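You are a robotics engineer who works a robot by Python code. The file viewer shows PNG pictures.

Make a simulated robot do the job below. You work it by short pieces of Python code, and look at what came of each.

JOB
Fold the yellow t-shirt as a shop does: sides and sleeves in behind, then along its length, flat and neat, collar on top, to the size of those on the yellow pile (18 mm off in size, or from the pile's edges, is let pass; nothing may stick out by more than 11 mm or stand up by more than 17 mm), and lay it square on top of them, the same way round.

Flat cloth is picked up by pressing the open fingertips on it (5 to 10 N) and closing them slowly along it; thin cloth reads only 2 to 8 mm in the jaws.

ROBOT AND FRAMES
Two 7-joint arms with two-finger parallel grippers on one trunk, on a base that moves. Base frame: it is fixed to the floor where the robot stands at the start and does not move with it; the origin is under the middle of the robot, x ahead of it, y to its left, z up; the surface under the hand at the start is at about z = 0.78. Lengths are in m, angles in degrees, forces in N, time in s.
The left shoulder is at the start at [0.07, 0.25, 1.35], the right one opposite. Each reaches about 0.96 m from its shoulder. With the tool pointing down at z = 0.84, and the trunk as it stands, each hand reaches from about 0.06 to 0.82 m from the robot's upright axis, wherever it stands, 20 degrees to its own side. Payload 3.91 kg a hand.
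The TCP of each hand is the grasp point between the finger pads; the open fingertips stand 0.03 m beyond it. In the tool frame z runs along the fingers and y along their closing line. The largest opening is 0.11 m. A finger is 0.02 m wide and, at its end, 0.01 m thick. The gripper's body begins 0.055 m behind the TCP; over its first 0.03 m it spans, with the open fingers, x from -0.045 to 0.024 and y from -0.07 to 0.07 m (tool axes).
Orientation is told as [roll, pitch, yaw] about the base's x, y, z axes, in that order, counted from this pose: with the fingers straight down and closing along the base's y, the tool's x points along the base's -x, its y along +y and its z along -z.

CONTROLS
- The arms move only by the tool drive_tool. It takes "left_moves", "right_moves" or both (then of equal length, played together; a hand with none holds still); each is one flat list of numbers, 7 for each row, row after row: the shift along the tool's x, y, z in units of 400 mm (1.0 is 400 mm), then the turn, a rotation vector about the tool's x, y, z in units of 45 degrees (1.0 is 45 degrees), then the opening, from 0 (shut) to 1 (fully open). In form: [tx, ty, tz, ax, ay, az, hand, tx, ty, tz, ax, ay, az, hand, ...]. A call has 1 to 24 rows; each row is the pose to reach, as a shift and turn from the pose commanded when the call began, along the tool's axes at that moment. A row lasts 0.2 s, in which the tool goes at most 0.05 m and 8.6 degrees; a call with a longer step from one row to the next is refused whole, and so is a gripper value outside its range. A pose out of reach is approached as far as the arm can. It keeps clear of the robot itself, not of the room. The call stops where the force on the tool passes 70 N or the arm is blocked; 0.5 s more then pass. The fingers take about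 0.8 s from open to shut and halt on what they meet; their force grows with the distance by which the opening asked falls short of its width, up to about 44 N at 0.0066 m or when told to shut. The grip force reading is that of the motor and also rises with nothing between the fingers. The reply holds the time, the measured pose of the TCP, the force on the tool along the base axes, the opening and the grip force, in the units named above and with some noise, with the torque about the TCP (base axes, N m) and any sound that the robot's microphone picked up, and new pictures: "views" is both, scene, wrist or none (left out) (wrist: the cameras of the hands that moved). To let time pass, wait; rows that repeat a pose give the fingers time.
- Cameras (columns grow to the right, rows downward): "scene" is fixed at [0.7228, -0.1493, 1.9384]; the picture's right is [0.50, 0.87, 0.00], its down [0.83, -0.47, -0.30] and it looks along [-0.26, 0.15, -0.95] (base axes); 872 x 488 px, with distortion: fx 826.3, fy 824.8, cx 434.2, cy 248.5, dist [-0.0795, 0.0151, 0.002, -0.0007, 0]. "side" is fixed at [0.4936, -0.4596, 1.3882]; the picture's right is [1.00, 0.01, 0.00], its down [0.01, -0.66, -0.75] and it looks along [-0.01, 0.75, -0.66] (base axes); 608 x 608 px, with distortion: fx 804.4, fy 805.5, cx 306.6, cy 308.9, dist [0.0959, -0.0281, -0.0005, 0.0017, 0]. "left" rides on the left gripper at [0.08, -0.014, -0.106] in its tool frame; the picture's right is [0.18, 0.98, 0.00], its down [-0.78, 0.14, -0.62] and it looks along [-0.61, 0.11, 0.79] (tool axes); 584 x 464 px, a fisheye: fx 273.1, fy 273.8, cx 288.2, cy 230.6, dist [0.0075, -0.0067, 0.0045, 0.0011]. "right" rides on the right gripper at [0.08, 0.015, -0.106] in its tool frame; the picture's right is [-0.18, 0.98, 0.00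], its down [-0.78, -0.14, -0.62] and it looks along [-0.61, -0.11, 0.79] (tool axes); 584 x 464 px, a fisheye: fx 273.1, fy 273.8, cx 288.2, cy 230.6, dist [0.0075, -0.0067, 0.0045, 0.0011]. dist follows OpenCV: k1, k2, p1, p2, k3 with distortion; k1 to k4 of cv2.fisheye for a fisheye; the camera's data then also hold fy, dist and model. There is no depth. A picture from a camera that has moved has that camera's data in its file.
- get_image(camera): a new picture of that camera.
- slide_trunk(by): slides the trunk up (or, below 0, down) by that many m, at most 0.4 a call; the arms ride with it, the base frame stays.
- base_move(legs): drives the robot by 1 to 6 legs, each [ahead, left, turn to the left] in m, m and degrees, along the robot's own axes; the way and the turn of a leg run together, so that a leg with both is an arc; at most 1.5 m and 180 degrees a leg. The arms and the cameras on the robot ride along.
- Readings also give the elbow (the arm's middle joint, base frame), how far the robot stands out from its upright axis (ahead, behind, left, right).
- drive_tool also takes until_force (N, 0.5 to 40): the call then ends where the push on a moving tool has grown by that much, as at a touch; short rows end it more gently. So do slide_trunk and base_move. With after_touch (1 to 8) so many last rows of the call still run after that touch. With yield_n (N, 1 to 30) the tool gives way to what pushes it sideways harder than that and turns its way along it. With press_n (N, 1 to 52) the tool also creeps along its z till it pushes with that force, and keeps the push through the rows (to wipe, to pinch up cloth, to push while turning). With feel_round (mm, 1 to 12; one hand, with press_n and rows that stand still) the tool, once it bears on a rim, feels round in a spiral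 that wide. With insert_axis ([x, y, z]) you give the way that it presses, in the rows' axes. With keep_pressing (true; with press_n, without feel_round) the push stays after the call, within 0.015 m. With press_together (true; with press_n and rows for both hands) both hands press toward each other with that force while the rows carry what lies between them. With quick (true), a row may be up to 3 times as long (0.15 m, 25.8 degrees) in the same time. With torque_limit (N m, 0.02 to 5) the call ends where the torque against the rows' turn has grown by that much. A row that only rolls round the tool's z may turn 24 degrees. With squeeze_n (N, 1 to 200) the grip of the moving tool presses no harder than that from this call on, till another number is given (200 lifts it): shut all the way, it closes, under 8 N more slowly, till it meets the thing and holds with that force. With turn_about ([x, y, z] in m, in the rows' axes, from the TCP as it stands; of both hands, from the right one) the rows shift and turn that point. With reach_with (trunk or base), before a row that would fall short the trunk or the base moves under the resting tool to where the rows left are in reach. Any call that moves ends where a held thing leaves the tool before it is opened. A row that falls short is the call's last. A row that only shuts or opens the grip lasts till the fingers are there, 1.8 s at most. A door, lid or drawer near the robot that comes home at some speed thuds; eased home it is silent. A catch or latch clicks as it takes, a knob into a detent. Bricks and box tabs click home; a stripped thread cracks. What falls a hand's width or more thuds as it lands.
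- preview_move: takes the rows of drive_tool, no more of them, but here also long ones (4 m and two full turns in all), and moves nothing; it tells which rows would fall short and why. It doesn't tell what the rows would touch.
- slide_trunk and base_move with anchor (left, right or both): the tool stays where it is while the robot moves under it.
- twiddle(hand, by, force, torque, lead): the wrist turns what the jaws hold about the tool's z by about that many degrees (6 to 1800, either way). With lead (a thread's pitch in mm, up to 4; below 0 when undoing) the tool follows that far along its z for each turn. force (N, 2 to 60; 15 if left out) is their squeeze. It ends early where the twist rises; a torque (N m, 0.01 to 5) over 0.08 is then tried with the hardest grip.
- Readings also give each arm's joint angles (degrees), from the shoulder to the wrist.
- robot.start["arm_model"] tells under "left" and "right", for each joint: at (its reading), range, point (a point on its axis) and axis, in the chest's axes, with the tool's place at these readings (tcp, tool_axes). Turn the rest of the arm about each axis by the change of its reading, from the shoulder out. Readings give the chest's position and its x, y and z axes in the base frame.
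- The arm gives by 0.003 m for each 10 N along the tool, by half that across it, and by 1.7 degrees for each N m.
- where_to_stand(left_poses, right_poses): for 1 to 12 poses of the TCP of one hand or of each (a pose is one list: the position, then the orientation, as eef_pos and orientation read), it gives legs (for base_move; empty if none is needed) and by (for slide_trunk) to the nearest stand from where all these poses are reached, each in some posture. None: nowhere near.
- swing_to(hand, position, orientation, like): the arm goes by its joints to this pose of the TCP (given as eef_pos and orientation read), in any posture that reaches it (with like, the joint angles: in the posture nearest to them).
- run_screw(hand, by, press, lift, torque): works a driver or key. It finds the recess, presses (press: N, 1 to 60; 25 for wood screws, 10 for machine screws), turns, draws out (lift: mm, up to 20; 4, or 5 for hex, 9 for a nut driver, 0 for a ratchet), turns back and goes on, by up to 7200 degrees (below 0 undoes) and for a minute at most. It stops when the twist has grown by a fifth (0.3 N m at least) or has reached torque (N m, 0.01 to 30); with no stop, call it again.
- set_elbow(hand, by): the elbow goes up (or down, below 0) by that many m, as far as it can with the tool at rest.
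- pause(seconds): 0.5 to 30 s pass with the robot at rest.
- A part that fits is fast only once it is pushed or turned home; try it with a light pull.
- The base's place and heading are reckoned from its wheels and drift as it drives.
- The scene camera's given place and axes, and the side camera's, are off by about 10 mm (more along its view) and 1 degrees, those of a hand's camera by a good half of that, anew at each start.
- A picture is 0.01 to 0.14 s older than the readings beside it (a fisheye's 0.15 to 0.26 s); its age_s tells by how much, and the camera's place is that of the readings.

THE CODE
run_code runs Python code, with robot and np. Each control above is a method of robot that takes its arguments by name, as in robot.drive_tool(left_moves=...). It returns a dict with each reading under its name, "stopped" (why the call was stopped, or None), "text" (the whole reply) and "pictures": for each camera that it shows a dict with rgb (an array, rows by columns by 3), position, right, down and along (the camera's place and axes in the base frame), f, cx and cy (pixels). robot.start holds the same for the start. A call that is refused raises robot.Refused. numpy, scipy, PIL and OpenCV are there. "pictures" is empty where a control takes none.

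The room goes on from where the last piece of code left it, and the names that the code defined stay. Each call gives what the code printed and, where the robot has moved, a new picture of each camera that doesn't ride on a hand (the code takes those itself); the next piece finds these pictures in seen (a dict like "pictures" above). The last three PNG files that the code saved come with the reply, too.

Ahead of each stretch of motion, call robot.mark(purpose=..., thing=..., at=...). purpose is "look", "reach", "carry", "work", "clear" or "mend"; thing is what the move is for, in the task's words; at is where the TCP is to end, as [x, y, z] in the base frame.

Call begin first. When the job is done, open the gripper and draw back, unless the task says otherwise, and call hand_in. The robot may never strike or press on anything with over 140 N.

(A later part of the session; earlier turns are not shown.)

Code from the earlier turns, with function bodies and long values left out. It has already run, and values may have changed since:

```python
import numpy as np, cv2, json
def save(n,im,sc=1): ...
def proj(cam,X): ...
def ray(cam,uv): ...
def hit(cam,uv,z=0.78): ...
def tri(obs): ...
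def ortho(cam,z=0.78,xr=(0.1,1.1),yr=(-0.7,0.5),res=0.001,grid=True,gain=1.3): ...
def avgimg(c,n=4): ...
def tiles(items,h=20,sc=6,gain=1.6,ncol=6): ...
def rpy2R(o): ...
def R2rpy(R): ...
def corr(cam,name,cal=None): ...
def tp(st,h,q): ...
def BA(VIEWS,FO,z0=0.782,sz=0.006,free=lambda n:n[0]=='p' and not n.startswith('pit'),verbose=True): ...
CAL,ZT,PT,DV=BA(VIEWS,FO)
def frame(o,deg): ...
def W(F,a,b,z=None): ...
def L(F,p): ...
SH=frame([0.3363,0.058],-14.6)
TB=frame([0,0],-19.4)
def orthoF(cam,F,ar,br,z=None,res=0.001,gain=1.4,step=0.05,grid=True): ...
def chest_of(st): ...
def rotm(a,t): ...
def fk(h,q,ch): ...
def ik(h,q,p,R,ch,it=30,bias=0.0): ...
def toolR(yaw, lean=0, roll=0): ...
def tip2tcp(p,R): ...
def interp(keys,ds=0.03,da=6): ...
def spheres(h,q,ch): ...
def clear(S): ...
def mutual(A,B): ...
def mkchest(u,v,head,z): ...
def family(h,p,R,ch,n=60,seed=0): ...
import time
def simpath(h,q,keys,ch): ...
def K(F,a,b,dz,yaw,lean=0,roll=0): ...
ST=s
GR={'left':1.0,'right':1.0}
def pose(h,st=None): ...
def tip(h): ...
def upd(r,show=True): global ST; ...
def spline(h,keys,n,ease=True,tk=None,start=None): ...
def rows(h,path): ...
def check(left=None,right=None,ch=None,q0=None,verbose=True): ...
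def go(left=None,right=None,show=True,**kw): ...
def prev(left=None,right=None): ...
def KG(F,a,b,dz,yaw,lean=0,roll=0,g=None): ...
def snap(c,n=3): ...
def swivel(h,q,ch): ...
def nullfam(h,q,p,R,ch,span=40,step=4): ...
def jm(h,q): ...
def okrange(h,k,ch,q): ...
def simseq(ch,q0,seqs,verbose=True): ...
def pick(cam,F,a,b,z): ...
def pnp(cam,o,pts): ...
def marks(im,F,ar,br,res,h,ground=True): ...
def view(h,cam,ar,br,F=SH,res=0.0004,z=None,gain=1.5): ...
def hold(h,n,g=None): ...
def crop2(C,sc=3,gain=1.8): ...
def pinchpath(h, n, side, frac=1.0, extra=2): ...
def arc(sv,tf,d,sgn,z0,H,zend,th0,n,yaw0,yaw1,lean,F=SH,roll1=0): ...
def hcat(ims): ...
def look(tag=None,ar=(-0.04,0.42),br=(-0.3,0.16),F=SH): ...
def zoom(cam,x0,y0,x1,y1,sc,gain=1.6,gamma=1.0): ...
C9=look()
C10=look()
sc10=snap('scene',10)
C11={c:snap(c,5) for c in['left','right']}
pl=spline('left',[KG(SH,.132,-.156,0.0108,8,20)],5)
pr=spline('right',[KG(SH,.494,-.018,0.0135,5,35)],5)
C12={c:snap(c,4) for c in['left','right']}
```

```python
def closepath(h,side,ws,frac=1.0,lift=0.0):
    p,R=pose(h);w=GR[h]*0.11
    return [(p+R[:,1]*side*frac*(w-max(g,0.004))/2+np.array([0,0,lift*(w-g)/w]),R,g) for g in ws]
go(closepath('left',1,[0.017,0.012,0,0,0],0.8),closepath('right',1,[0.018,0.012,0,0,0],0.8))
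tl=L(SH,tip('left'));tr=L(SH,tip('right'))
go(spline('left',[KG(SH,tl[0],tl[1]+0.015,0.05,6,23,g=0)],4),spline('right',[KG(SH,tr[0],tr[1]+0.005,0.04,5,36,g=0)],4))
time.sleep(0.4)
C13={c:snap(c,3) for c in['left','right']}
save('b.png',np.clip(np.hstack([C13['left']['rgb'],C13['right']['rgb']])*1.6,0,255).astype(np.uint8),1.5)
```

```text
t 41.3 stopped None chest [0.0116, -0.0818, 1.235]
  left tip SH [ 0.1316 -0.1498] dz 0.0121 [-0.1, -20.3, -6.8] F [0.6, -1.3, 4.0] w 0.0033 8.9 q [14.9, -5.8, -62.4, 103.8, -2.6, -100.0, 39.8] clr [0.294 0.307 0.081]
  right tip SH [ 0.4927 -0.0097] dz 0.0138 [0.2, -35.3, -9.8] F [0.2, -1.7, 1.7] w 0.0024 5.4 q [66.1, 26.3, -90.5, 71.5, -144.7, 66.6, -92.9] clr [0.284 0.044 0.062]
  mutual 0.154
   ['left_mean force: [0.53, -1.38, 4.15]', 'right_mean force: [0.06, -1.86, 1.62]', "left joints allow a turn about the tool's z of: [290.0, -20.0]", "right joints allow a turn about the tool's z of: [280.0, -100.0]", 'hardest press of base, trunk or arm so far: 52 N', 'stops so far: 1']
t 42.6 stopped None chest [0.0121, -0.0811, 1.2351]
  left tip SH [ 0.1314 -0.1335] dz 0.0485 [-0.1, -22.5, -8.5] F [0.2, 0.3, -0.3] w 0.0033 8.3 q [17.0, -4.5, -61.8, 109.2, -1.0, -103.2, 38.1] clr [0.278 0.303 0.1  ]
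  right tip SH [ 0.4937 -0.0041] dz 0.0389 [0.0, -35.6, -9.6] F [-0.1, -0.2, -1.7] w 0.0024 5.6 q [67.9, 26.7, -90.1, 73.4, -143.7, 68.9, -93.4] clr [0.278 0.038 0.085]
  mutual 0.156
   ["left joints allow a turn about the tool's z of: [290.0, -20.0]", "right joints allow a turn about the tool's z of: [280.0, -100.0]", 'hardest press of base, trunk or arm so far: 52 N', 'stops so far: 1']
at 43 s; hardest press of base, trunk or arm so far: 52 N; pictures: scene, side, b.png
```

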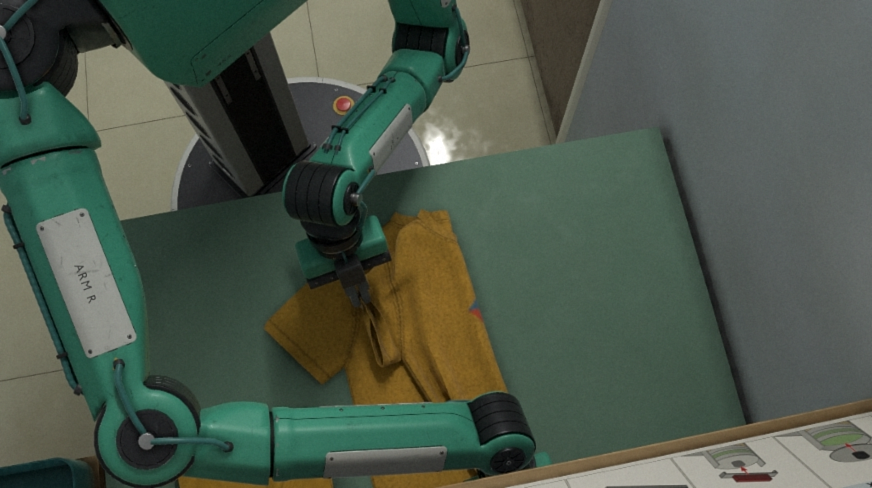

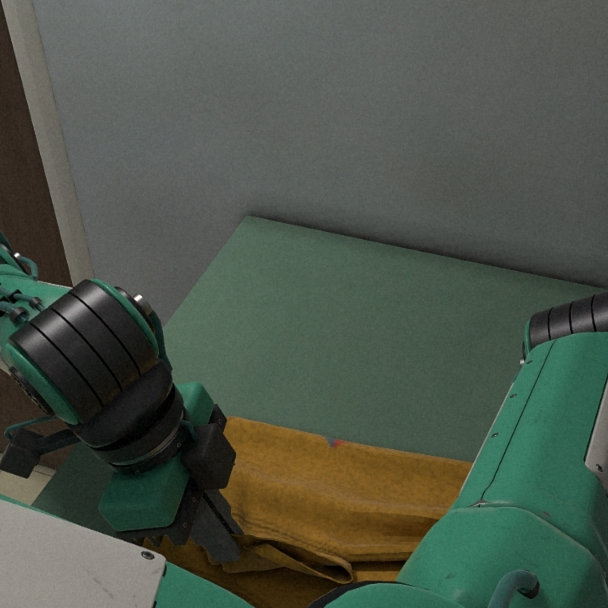

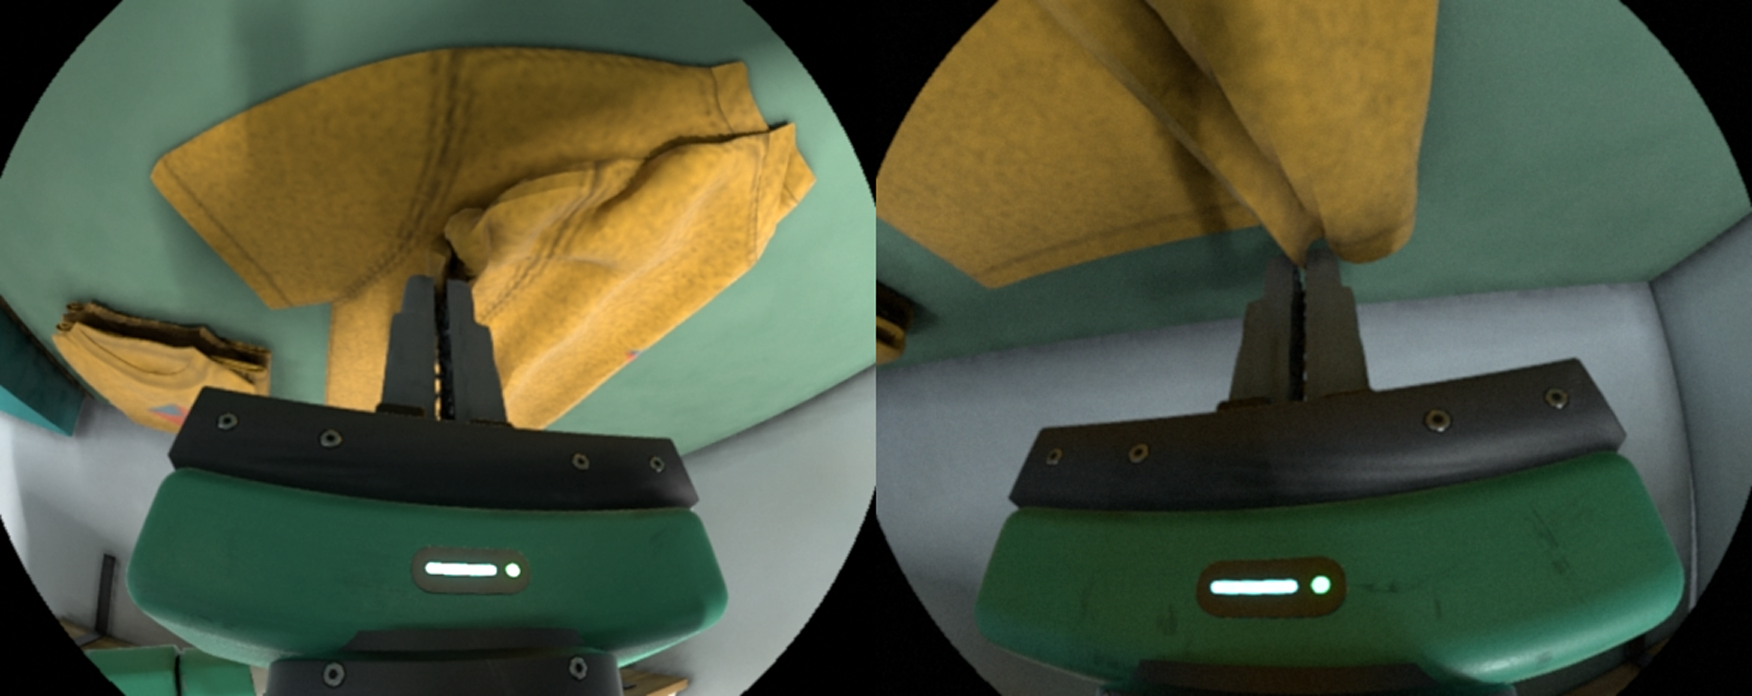

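```python
robot.mark(purpose='mend',thing='open the left side out again',at=list(map(float,K(SH,.128,.25,0.06,10,32)[0])))
tk=[0,.25,.5,.75,1]
pl=spline('left',[KG(SH,.131,-.08,0.125,4,32),KG(SH,.129,.03,0.16,4,38),KG(SH,.128,.165,0.14,8,36),KG(SH,.128,.25,0.06,10,32)],18,tk=tk)
pr=spline('right',[KG(SH,.494,.02,0.06,6,39),KG(SH,.495,.065,0.072,8,41),KG(SH,.496,.125,0.06,12,39),KG(SH,.497,.168,0.03,14,37)],18,tk=tk)
check(pl,pr)
print([round(np.linalg.norm((a[0]+.03*a[1][:,2])-(b[0]+.03*b[1][:,2])),3) for a,b in zip(pl,pr)])
Q,E=simpath('left',ST['left_joint angles'],[k[:2] for k in pl],chest_of(ST));print(np.round(Q[::3]),[round(L(TB,fk('left',q,chest_of(ST))[2][3])[1],3) for q in Q[::3]])
```

```text
left step 0.040 2.1 err 0.000 wall/ledge/table [0.058 0.293 0.102] q [ 18.  29. -28. 112.  28. -80.  15.]
right step 0.018 1.4 err 0.000 wall/ledge/table [0.115 0.037 0.07 ] q [  69.   -2.  -89.   32. -139.   54. -111.]
mutual 0.149
[np.float64(0.384), np.float64(0.384), np.float64(0.384), np.float64(0.383), np.float64(0.382), np.float64(0.381), np.float64(0.38), np.float64(0.379), np.float64(0.378), np.float64(0.377), np.float64(0.377), np.float64(0.378), np.float64(0.379), np.float64(0.379), np.float64(0.379), np.float64(0.379), np.float64(0.379), np.float64(0.379)]
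[[  18.   -4.  -61.  110.   -1. -103.   38.]
 [  20.   -1.  -60.  118.   -0. -105.   35.]
 [  21.    5.  -54.  126.    3. -103.   32.]
 [  22.   16.  -42.  129.   14.  -97.   26.]
 [  21.   24.  -31.  124.   23.  -91.   21.]
 [  19.   28.  -28.  116.   27.  -84.   17.]] [np.float64(0.207), np.float64(0.231), np.float64(0.276), np.float64(0.339), np.float64(0.38), np.float64(0.391)]
at 43 s; hardest press of base, trunk or arm so far: 52 N; pictures: none, as the robot has not moved
```

```python
go(pl,pr)
C14=look(br=(-0.2,0.32))
sd=snap('side',4);save('c.png',zoom(sd,130,200,608,608,2.5,1.7,0.8))
```

```text
t 47.5 stopped None chest [0.0123, -0.0788, 1.2349]
  left tip SH [0.1286 0.2506] dz 0.0614 [0.0, -32.2, -4.7] F [-0.2, -0.2, -0.5] w 0.0033 7.6 q [17.5, 28.7, -27.5, 112.9, 27.1, -80.8, 15.3] clr [0.06  0.343 0.116]
  right tip SH [0.4976 0.1687] dz 0.0298 [-0.6, -37.4, -0.2] F [0.2, -0.5, -1.6] w 0.0024 5.3 q [69.4, -0.5, -90.1, 35.1, -139.4, 55.4, -109.3] clr [0.116 0.072 0.072]
  mutual 0.196
   ["left joints allow a turn about the tool's z of: [270.0, -120.0]", "right joints allow a turn about the tool's z of: [290.0, -60.0]", 'hardest press of base, trunk or arm so far: 52 N', 'stops so far: 1']
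at 48 s; hardest press of base, trunk or arm so far: 52 N; pictures: scene, side, b.png, a.png, c.png
```

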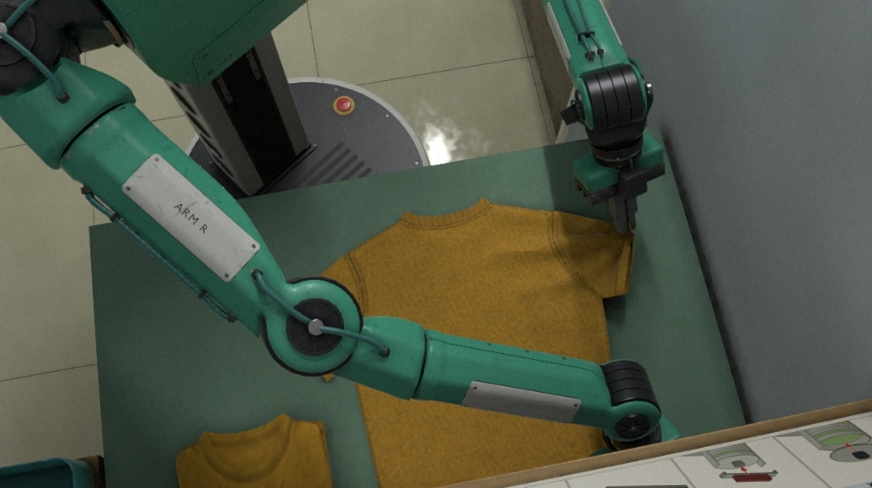

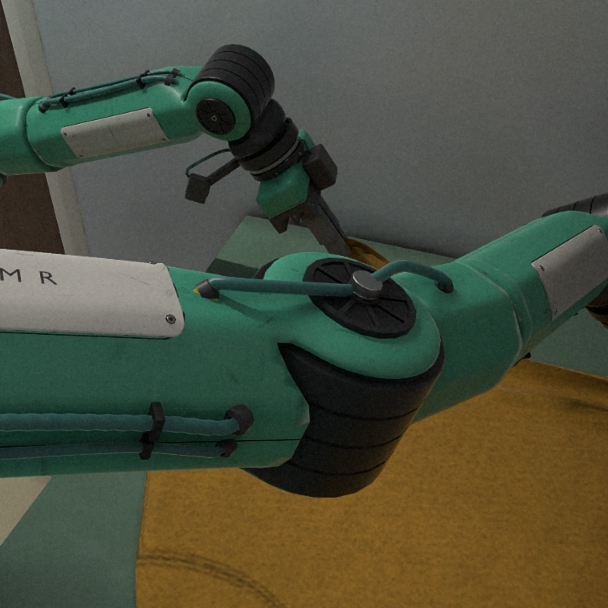

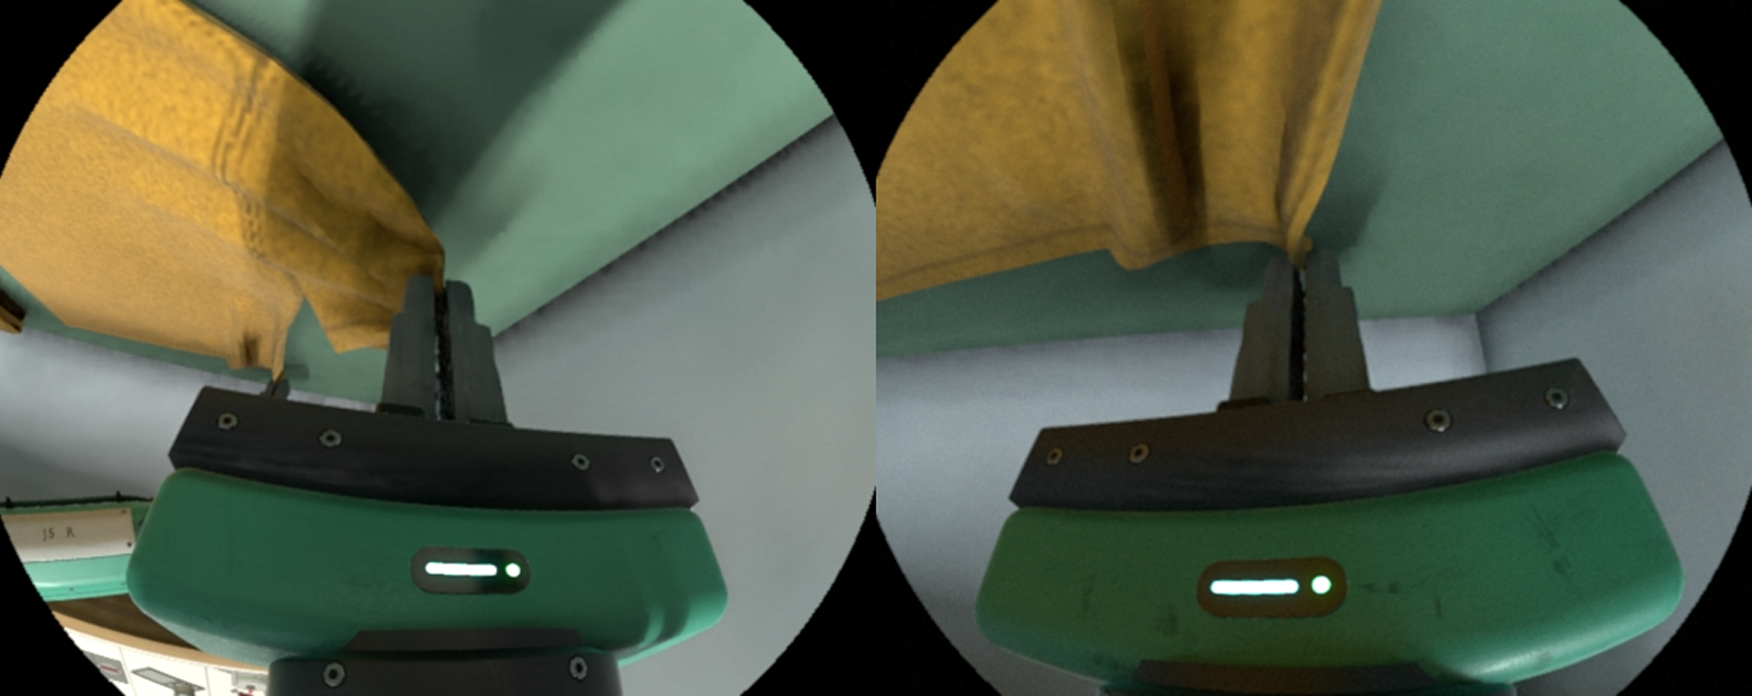

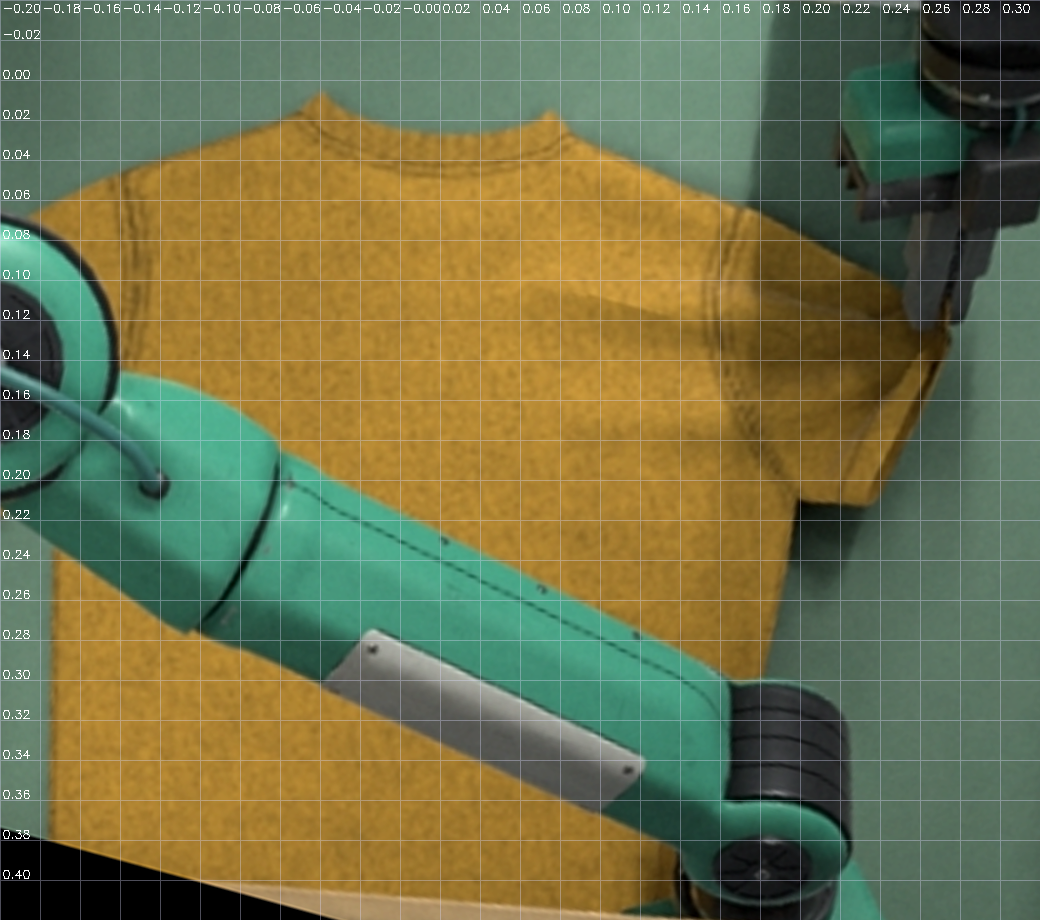

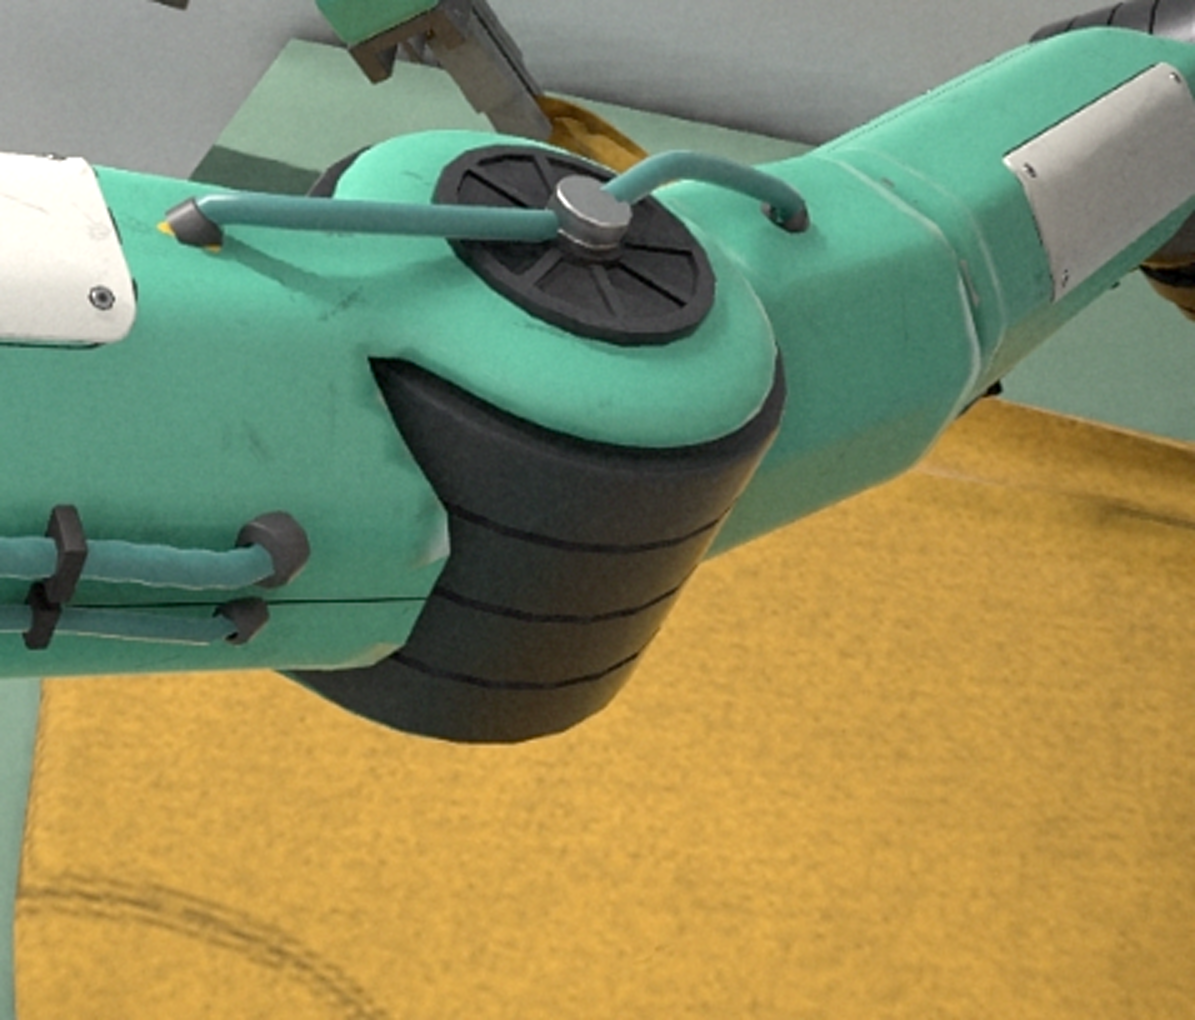

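```python
save('a.png',hcat([orthoF(C14['left'],SH,(0.1,0.6),(-0.25,0.3),z=ZT+0.003,res=0.0007,step=0.05,gain=1.4),view('right',C14['right'],(0.38,0.56),(-0.2,0.22),z=ZT+0.005,res=0.0004,gain=2)]))
```

```text
at 48 s; hardest press of base, trunk or arm so far: 52 N; pictures: a.png
```

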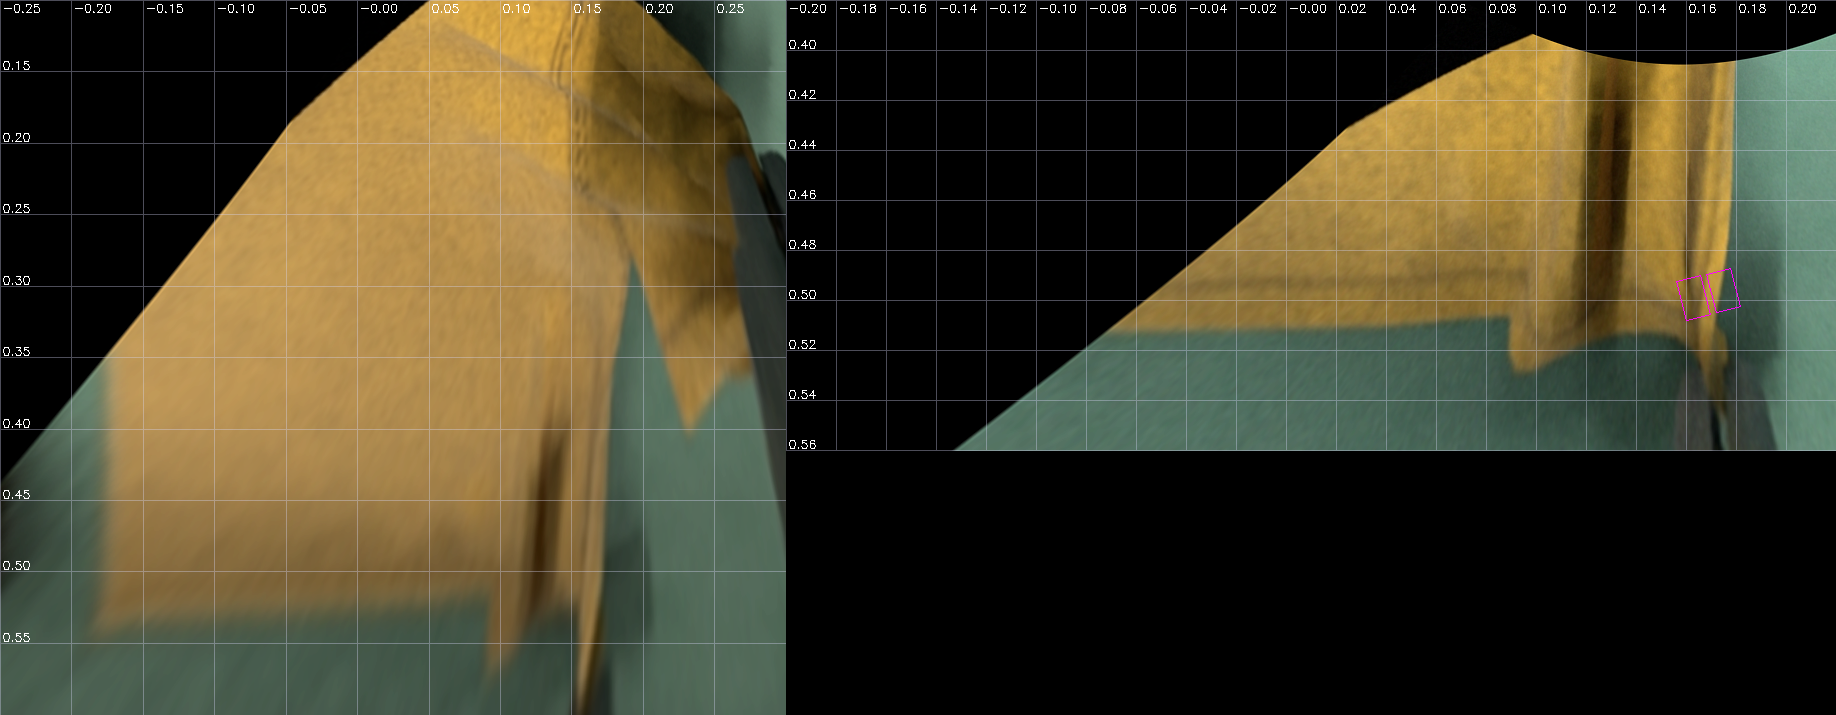

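```python
pr=spline('right',[KG(SH,.497,.185,0.024,19,38)],3)
pl=spline('left',[KG(SH,.130,.246,0.06,10,32)],3)
check(pl,pr);go(pl,pr)
time.sleep(0.4)
C15={c:snap(c) for c in['left','right','scene']}
save('a.png',hcat([orthoF(C15['scene'],SH,(-0.02,0.42),(-0.22,0.3),z=ZT+0.003,res=0.0007,step=0.05,gain=1.4),view('right',C15['right'],(0.38,0.56),(-0.2,0.22),z=ZT+0.005,res=0.0004,gain=2)]))
save('b.png',np.clip(np.hstack([C15['left']['rgb'],C15['right']['rgb']])*1.6,0,255).astype(np.uint8),1.5)
```

```text
left step 0.002 0.1 err 0.000 wall/ledge/table [0.058 0.34  0.113] q [ 18.  28. -28. 112.  27. -81.  15.]
right step 0.007 2.1 err 0.000 wall/ledge/table [0.105 0.075 0.062] q [  69.   -4.  -90.   28. -138.   49. -116.]
mutual 0.189
t 48.7 stopped None chest [0.0122, -0.0788, 1.2349]
  left tip SH [0.1292 0.2457] dz 0.0595 [0.0, -32.2, -4.7] F [-0.4, 0.1, -0.4] w 0.0033 8.4 q [17.3, 28.3, -27.9, 113.0, 26.5, -80.8, 15.6] clr [0.065 0.343 0.114]
  right tip SH [0.4969 0.1846] dz 0.0238 [0.1, -37.7, 4.2] F [-0.1, -0.6, -1.6] w 0.0026 6.2 q [68.9, -2.3, -89.8, 31.2, -137.8, 50.6, -115.0] clr [0.107 0.077 0.065]
  mutual 0.193
   ["left joints allow a turn about the tool's z of: [270.0, -120.0]", "right joints allow a turn about the tool's z of: [290.0, -60.0]", 'hardest press of base, trunk or arm so far: 52 N', 'stops so far: 1']
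at 49 s; hardest press of base, trunk or arm so far: 52 N; pictures: scene, side, a.png, b.png
```

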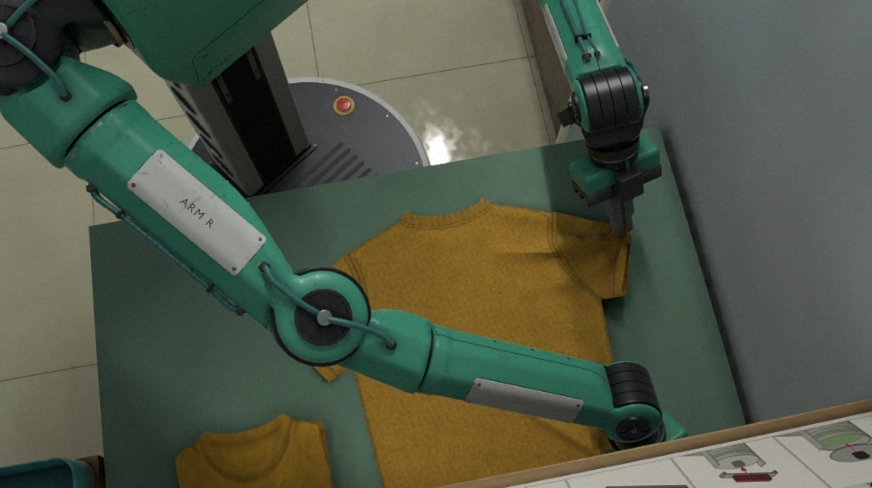

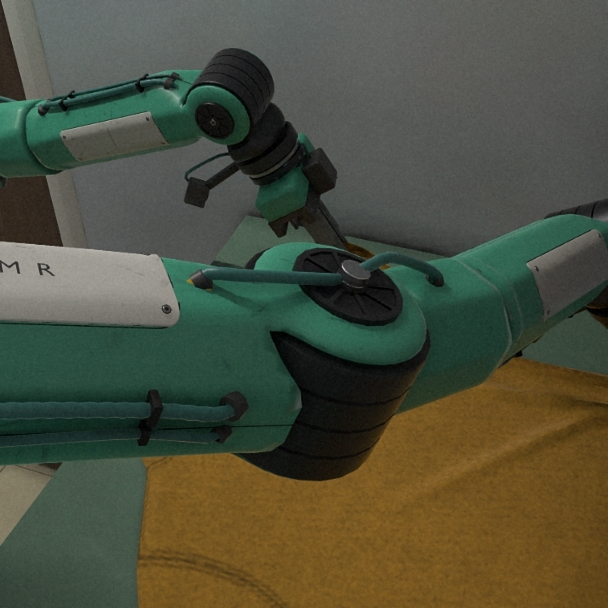

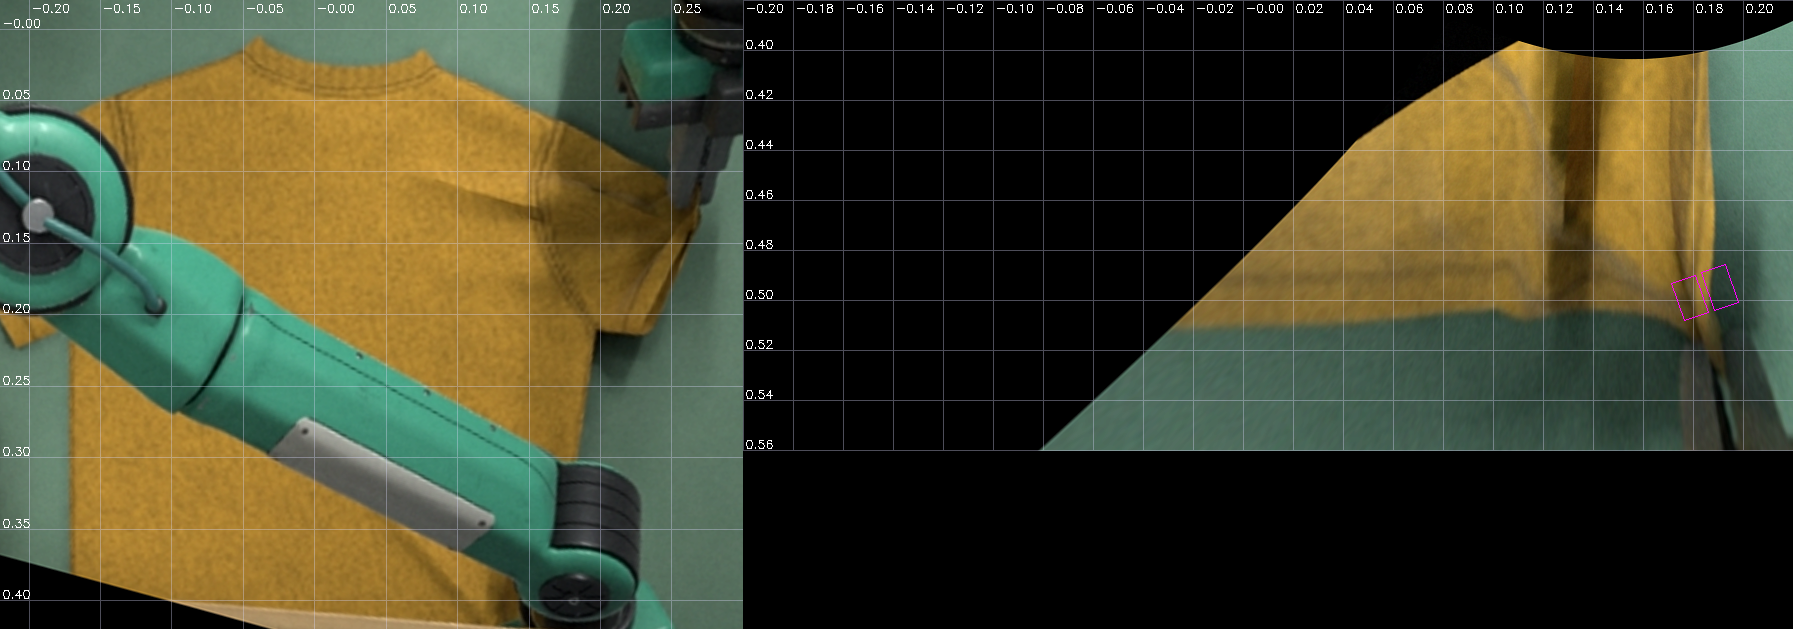

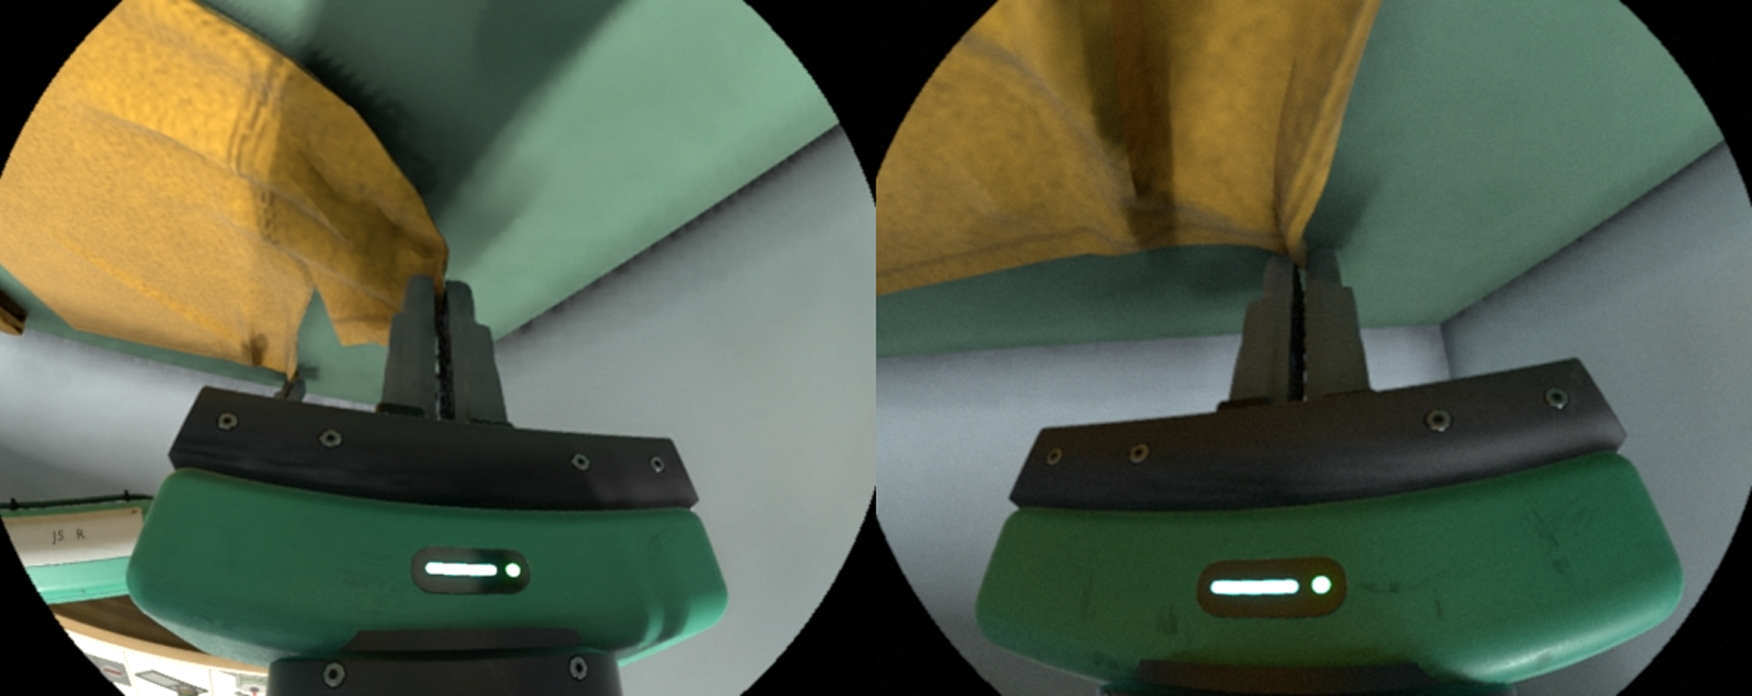

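```python
robot.mark(purpose='work',thing='fold the left side and sleeve in',at=list(map(float,K(SH,.132,-0.01,0.02,0,30)[0])))
tk=[0,.27,.5,.75,1]
pl=spline('left',[KG(SH,.131,.185,0.11,7,34),KG(SH,.131,.125,0.13,4,35),KG(SH,.131,.055,0.095,2,33),KG(SH,.131,-.005,0.027,0,30)],14,tk=tk)
pr=spline('right',[KG(SH,.497,.155,0.055,13,38),KG(SH,.497,.123,0.066,8,39),KG(SH,.497,.09,0.052,4,38),KG(SH,.497,.063,0.025,2,37)],14,tk=tk)
check(pl,pr)
print([round(np.linalg.norm((a[0]+.03*a[1][:,2])-(b[0]+.03*b[1][:,2])),3) for a,b in zip(pl,pr)])
go(pl,pr)
def look2(ar=(-0.02,0.42),br=(-0.3,0.16),rar=(0.38,0.56),rbr=(-0.1,0.16)):
    time.sleep(0.4)
    C={c:snap(c) for c in['left','right','scene']}
    save('a.png',hcat([orthoF(C['scene'],SH,ar,br,z=ZT+0.005,res=0.0005,step=0.02,gain=1.6),view('right',C['right'],rar,rbr,z=ZT+0.005,res=0.0004,gain=2)]))
    save('b.png',np.clip(np.hstack([C['left']['rgb'],C['right']['rgb']])*1.6,0,255).astype(np.uint8),1.5)
    return C
C16=look2()
```

```text
left step 0.029 1.3 err 0.000 wall/ledge/table [0.07  0.314 0.085] q [ 15.  12. -51. 116.   7. -88.  25.]
right step 0.013 2.1 err 0.000 wall/ledge/table [0.108 0.049 0.065] q [  68.   14.  -91.   57. -144.   67.  -93.]
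mutual 0.166
[np.float64(0.374), np.float64(0.373), np.float64(0.372), np.float64(0.372), np.float64(0.371), np.float64(0.371), np.float64(0.372), np.float64(0.371), np.float64(0.37), np.float64(0.37), np.float64(0.37), np.float64(0.371), np.float64(0.372), np.float64(0.372)]
t 52.9 stopped None chest [0.0122, -0.0803, 1.2344]
  left tip SH [ 0.1325 -0.005 ] dz 0.0269 [-0.1, -29.7, -14.3] F [0.0, 0.2, 0.0] w 0.0033 8.2 q [15.0, 11.7, -51.2, 115.9, 7.2, -88.2, 25.5] clr [0.19  0.339 0.088]
  right tip SH [0.4966 0.0629] dz 0.0249 [0.5, -37.1, -12.6] F [-0.3, -0.2, -1.6] w 0.0024 5.5 q [67.8, 15.2, -90.3, 58.8, -144.6, 67.4, -92.1] clr [0.21  0.06  0.068]
  mutual 0.172
   ["left joints allow a turn about the tool's z of: [300.0, -80.0]", "right joints allow a turn about the tool's z of: [270.0, -90.0]", 'hardest press of base, trunk or arm so far: 52 N', 'stops so far: 1']
at 53 s; hardest press of base, trunk or arm so far: 52 N; pictures: scene, side, a.png, b.png
```

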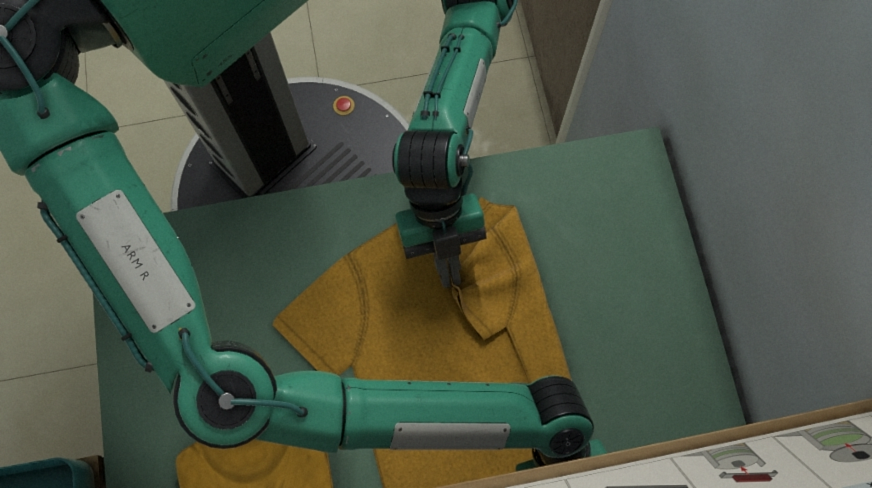

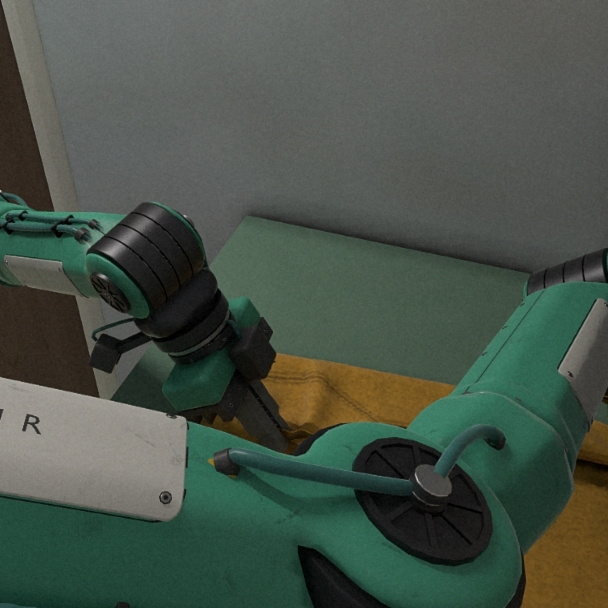

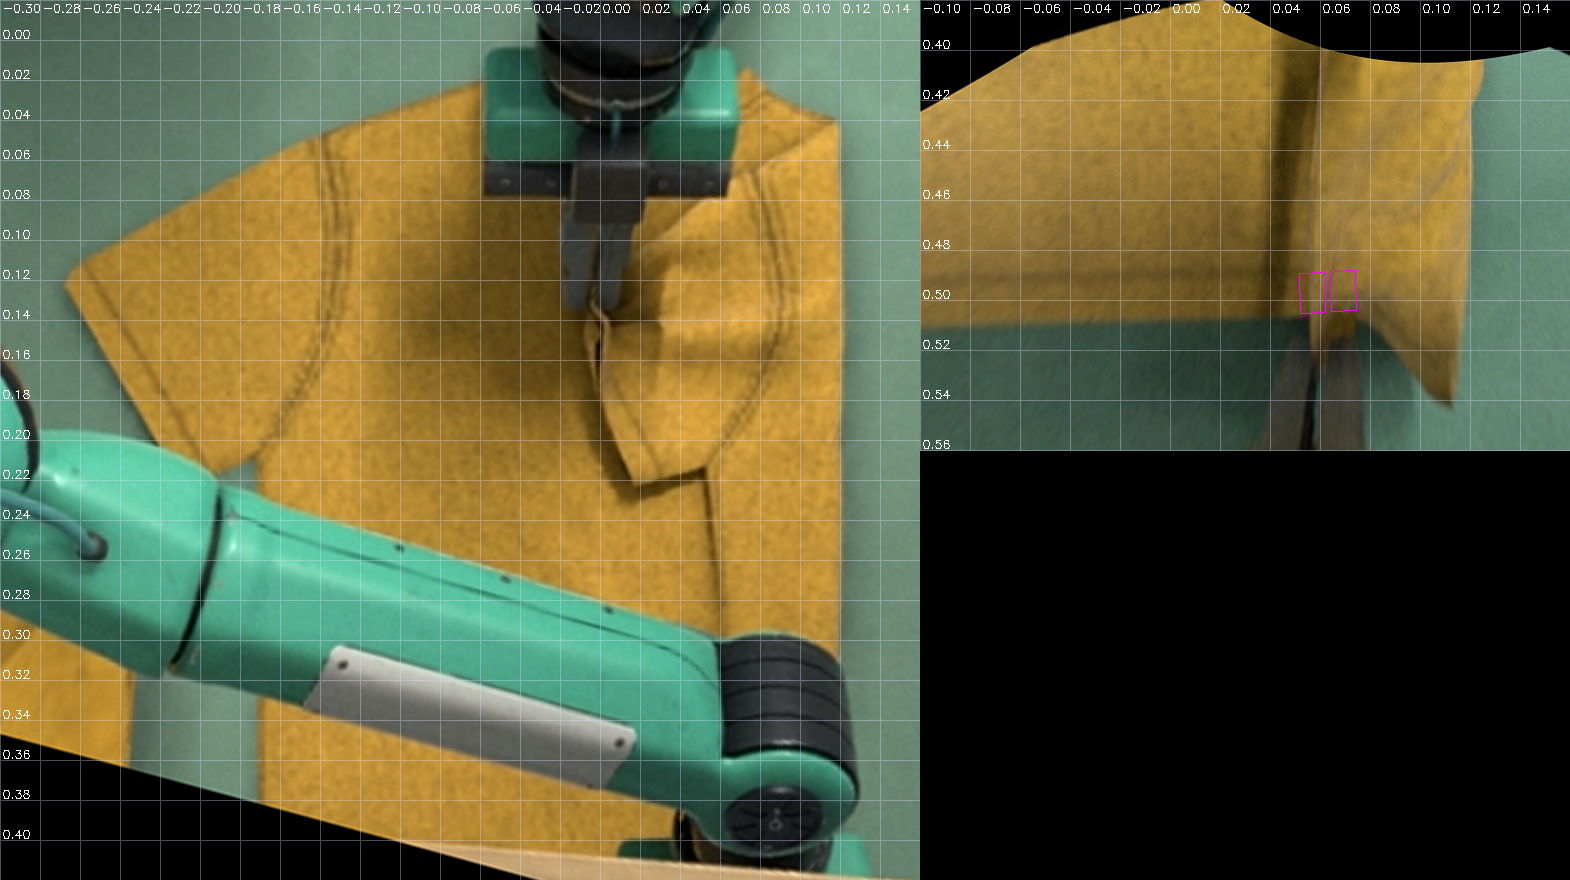

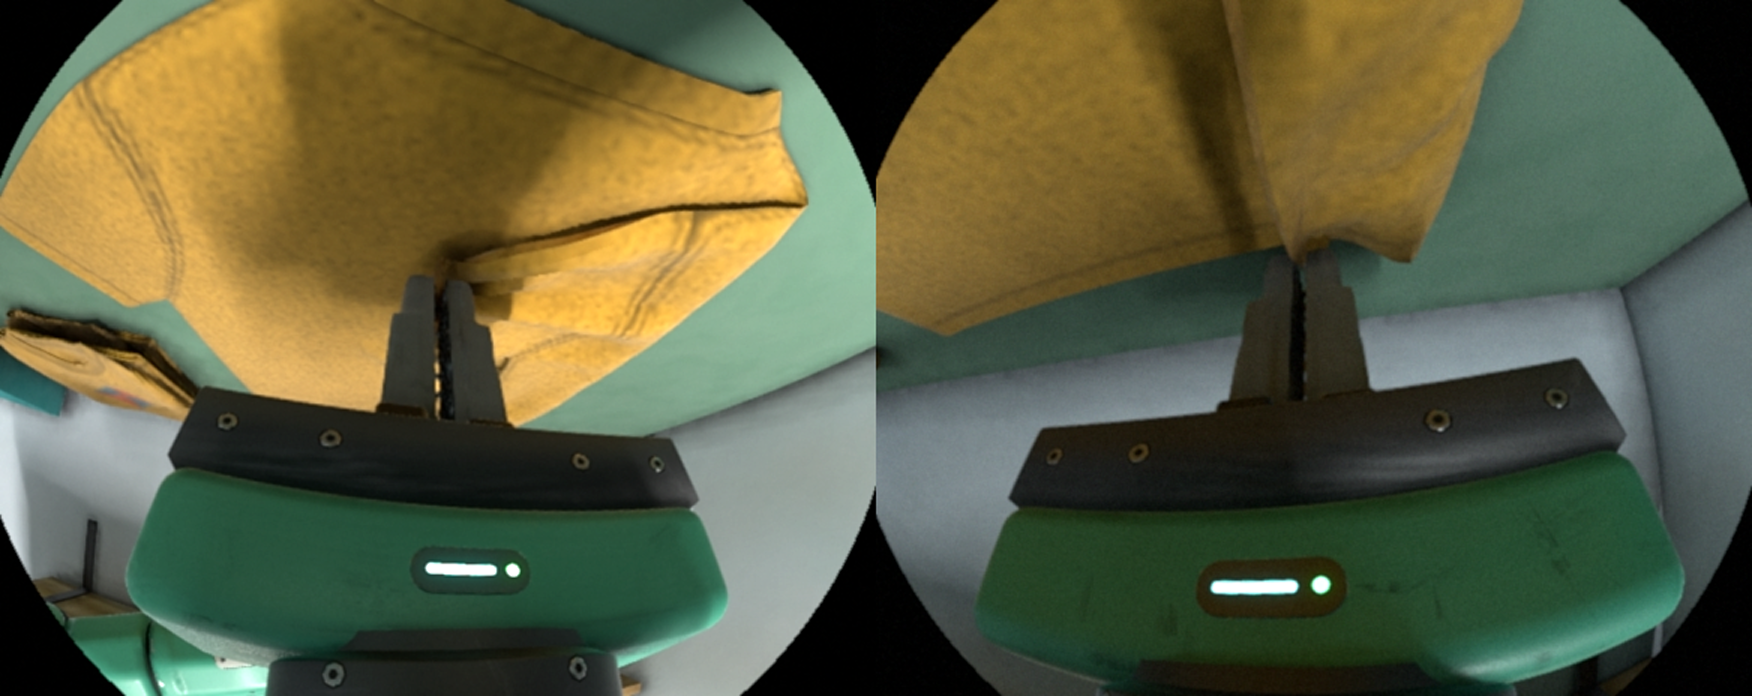

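```python
pl=spline('left',[KG(SH,.131,-.018,0.020,0,30)],3)
pr=spline('right',[KG(SH,.497,.048,0.021,2,37)],3)
pl+=[KG(SH,.131,-.024,0.021,0,30,g=0.016),KG(SH,.131,-.026,0.022,0,30,g=0.022)]
pr+=[KG(SH,.497,.042,0.022,2,37,g=0.016),KG(SH,.497,.040,0.023,2,37,g=0.022)]
pl+=spline('left',[KG(SH,.12,-.04,0.05,0,30),KG(SH,.09,-.09,0.075,0,28,g=0.026)],5,start=pl[-1])
pr+=spline('right',[KG(SH,.49,.03,0.045,2,37),KG(SH,.475,-.02,0.06,2,37,g=0.026)],5,start=pr[-1])
check(pl,pr)
go(pl,pr)
C17=look2()
sd=snap('side',4);save('c.png',zoom(sd,130,300,608,608,3,1.7,0.8))
```

```text
left step 0.023 0.9 err 0.000 wall/ledge/table [0.192 0.335 0.078] q [  13.    4.  -59.  123.   -0. -102.   30.]
right step 0.019 0.2 err 0.000 wall/ledge/table [0.212 0.033 0.061] q [  69.   29.  -90.   80. -145.   74.  -88.]
mutual 0.172
t 56.0 stopped None chest [0.0119, -0.0812, 1.2342]
  left tip SH [ 0.0895 -0.0907] dz 0.0747 [0.5, -28.0, -14.9] F [0.1, 0.2, 0.2] w 0.0255 0.0 q [13.6, 4.1, -59.8, 123.1, -0.7, -102.1, 30.7] clr [0.241 0.347 0.132]
  right tip SH [ 0.4751 -0.0207] dz 0.0604 [0.0, -36.8, -12.7] F [0.1, -0.5, -1.5] w 0.0253 0.0 q [68.5, 29.5, -89.7, 80.8, -145.3, 75.0, -88.4] clr [0.294 0.033 0.103]
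  mutual 0.198
   ["left joints allow a turn about the tool's z of: [310.0, -60.0]", "right joints allow a turn about the tool's z of: [280.0, -110.0]", 'hardest press of base, trunk or arm so far: 52 N', 'stops so far: 1']
at 56 s; hardest press of base, trunk or arm so far: 52 N; pictures: scene, side, a.png, b.png, c.png
```

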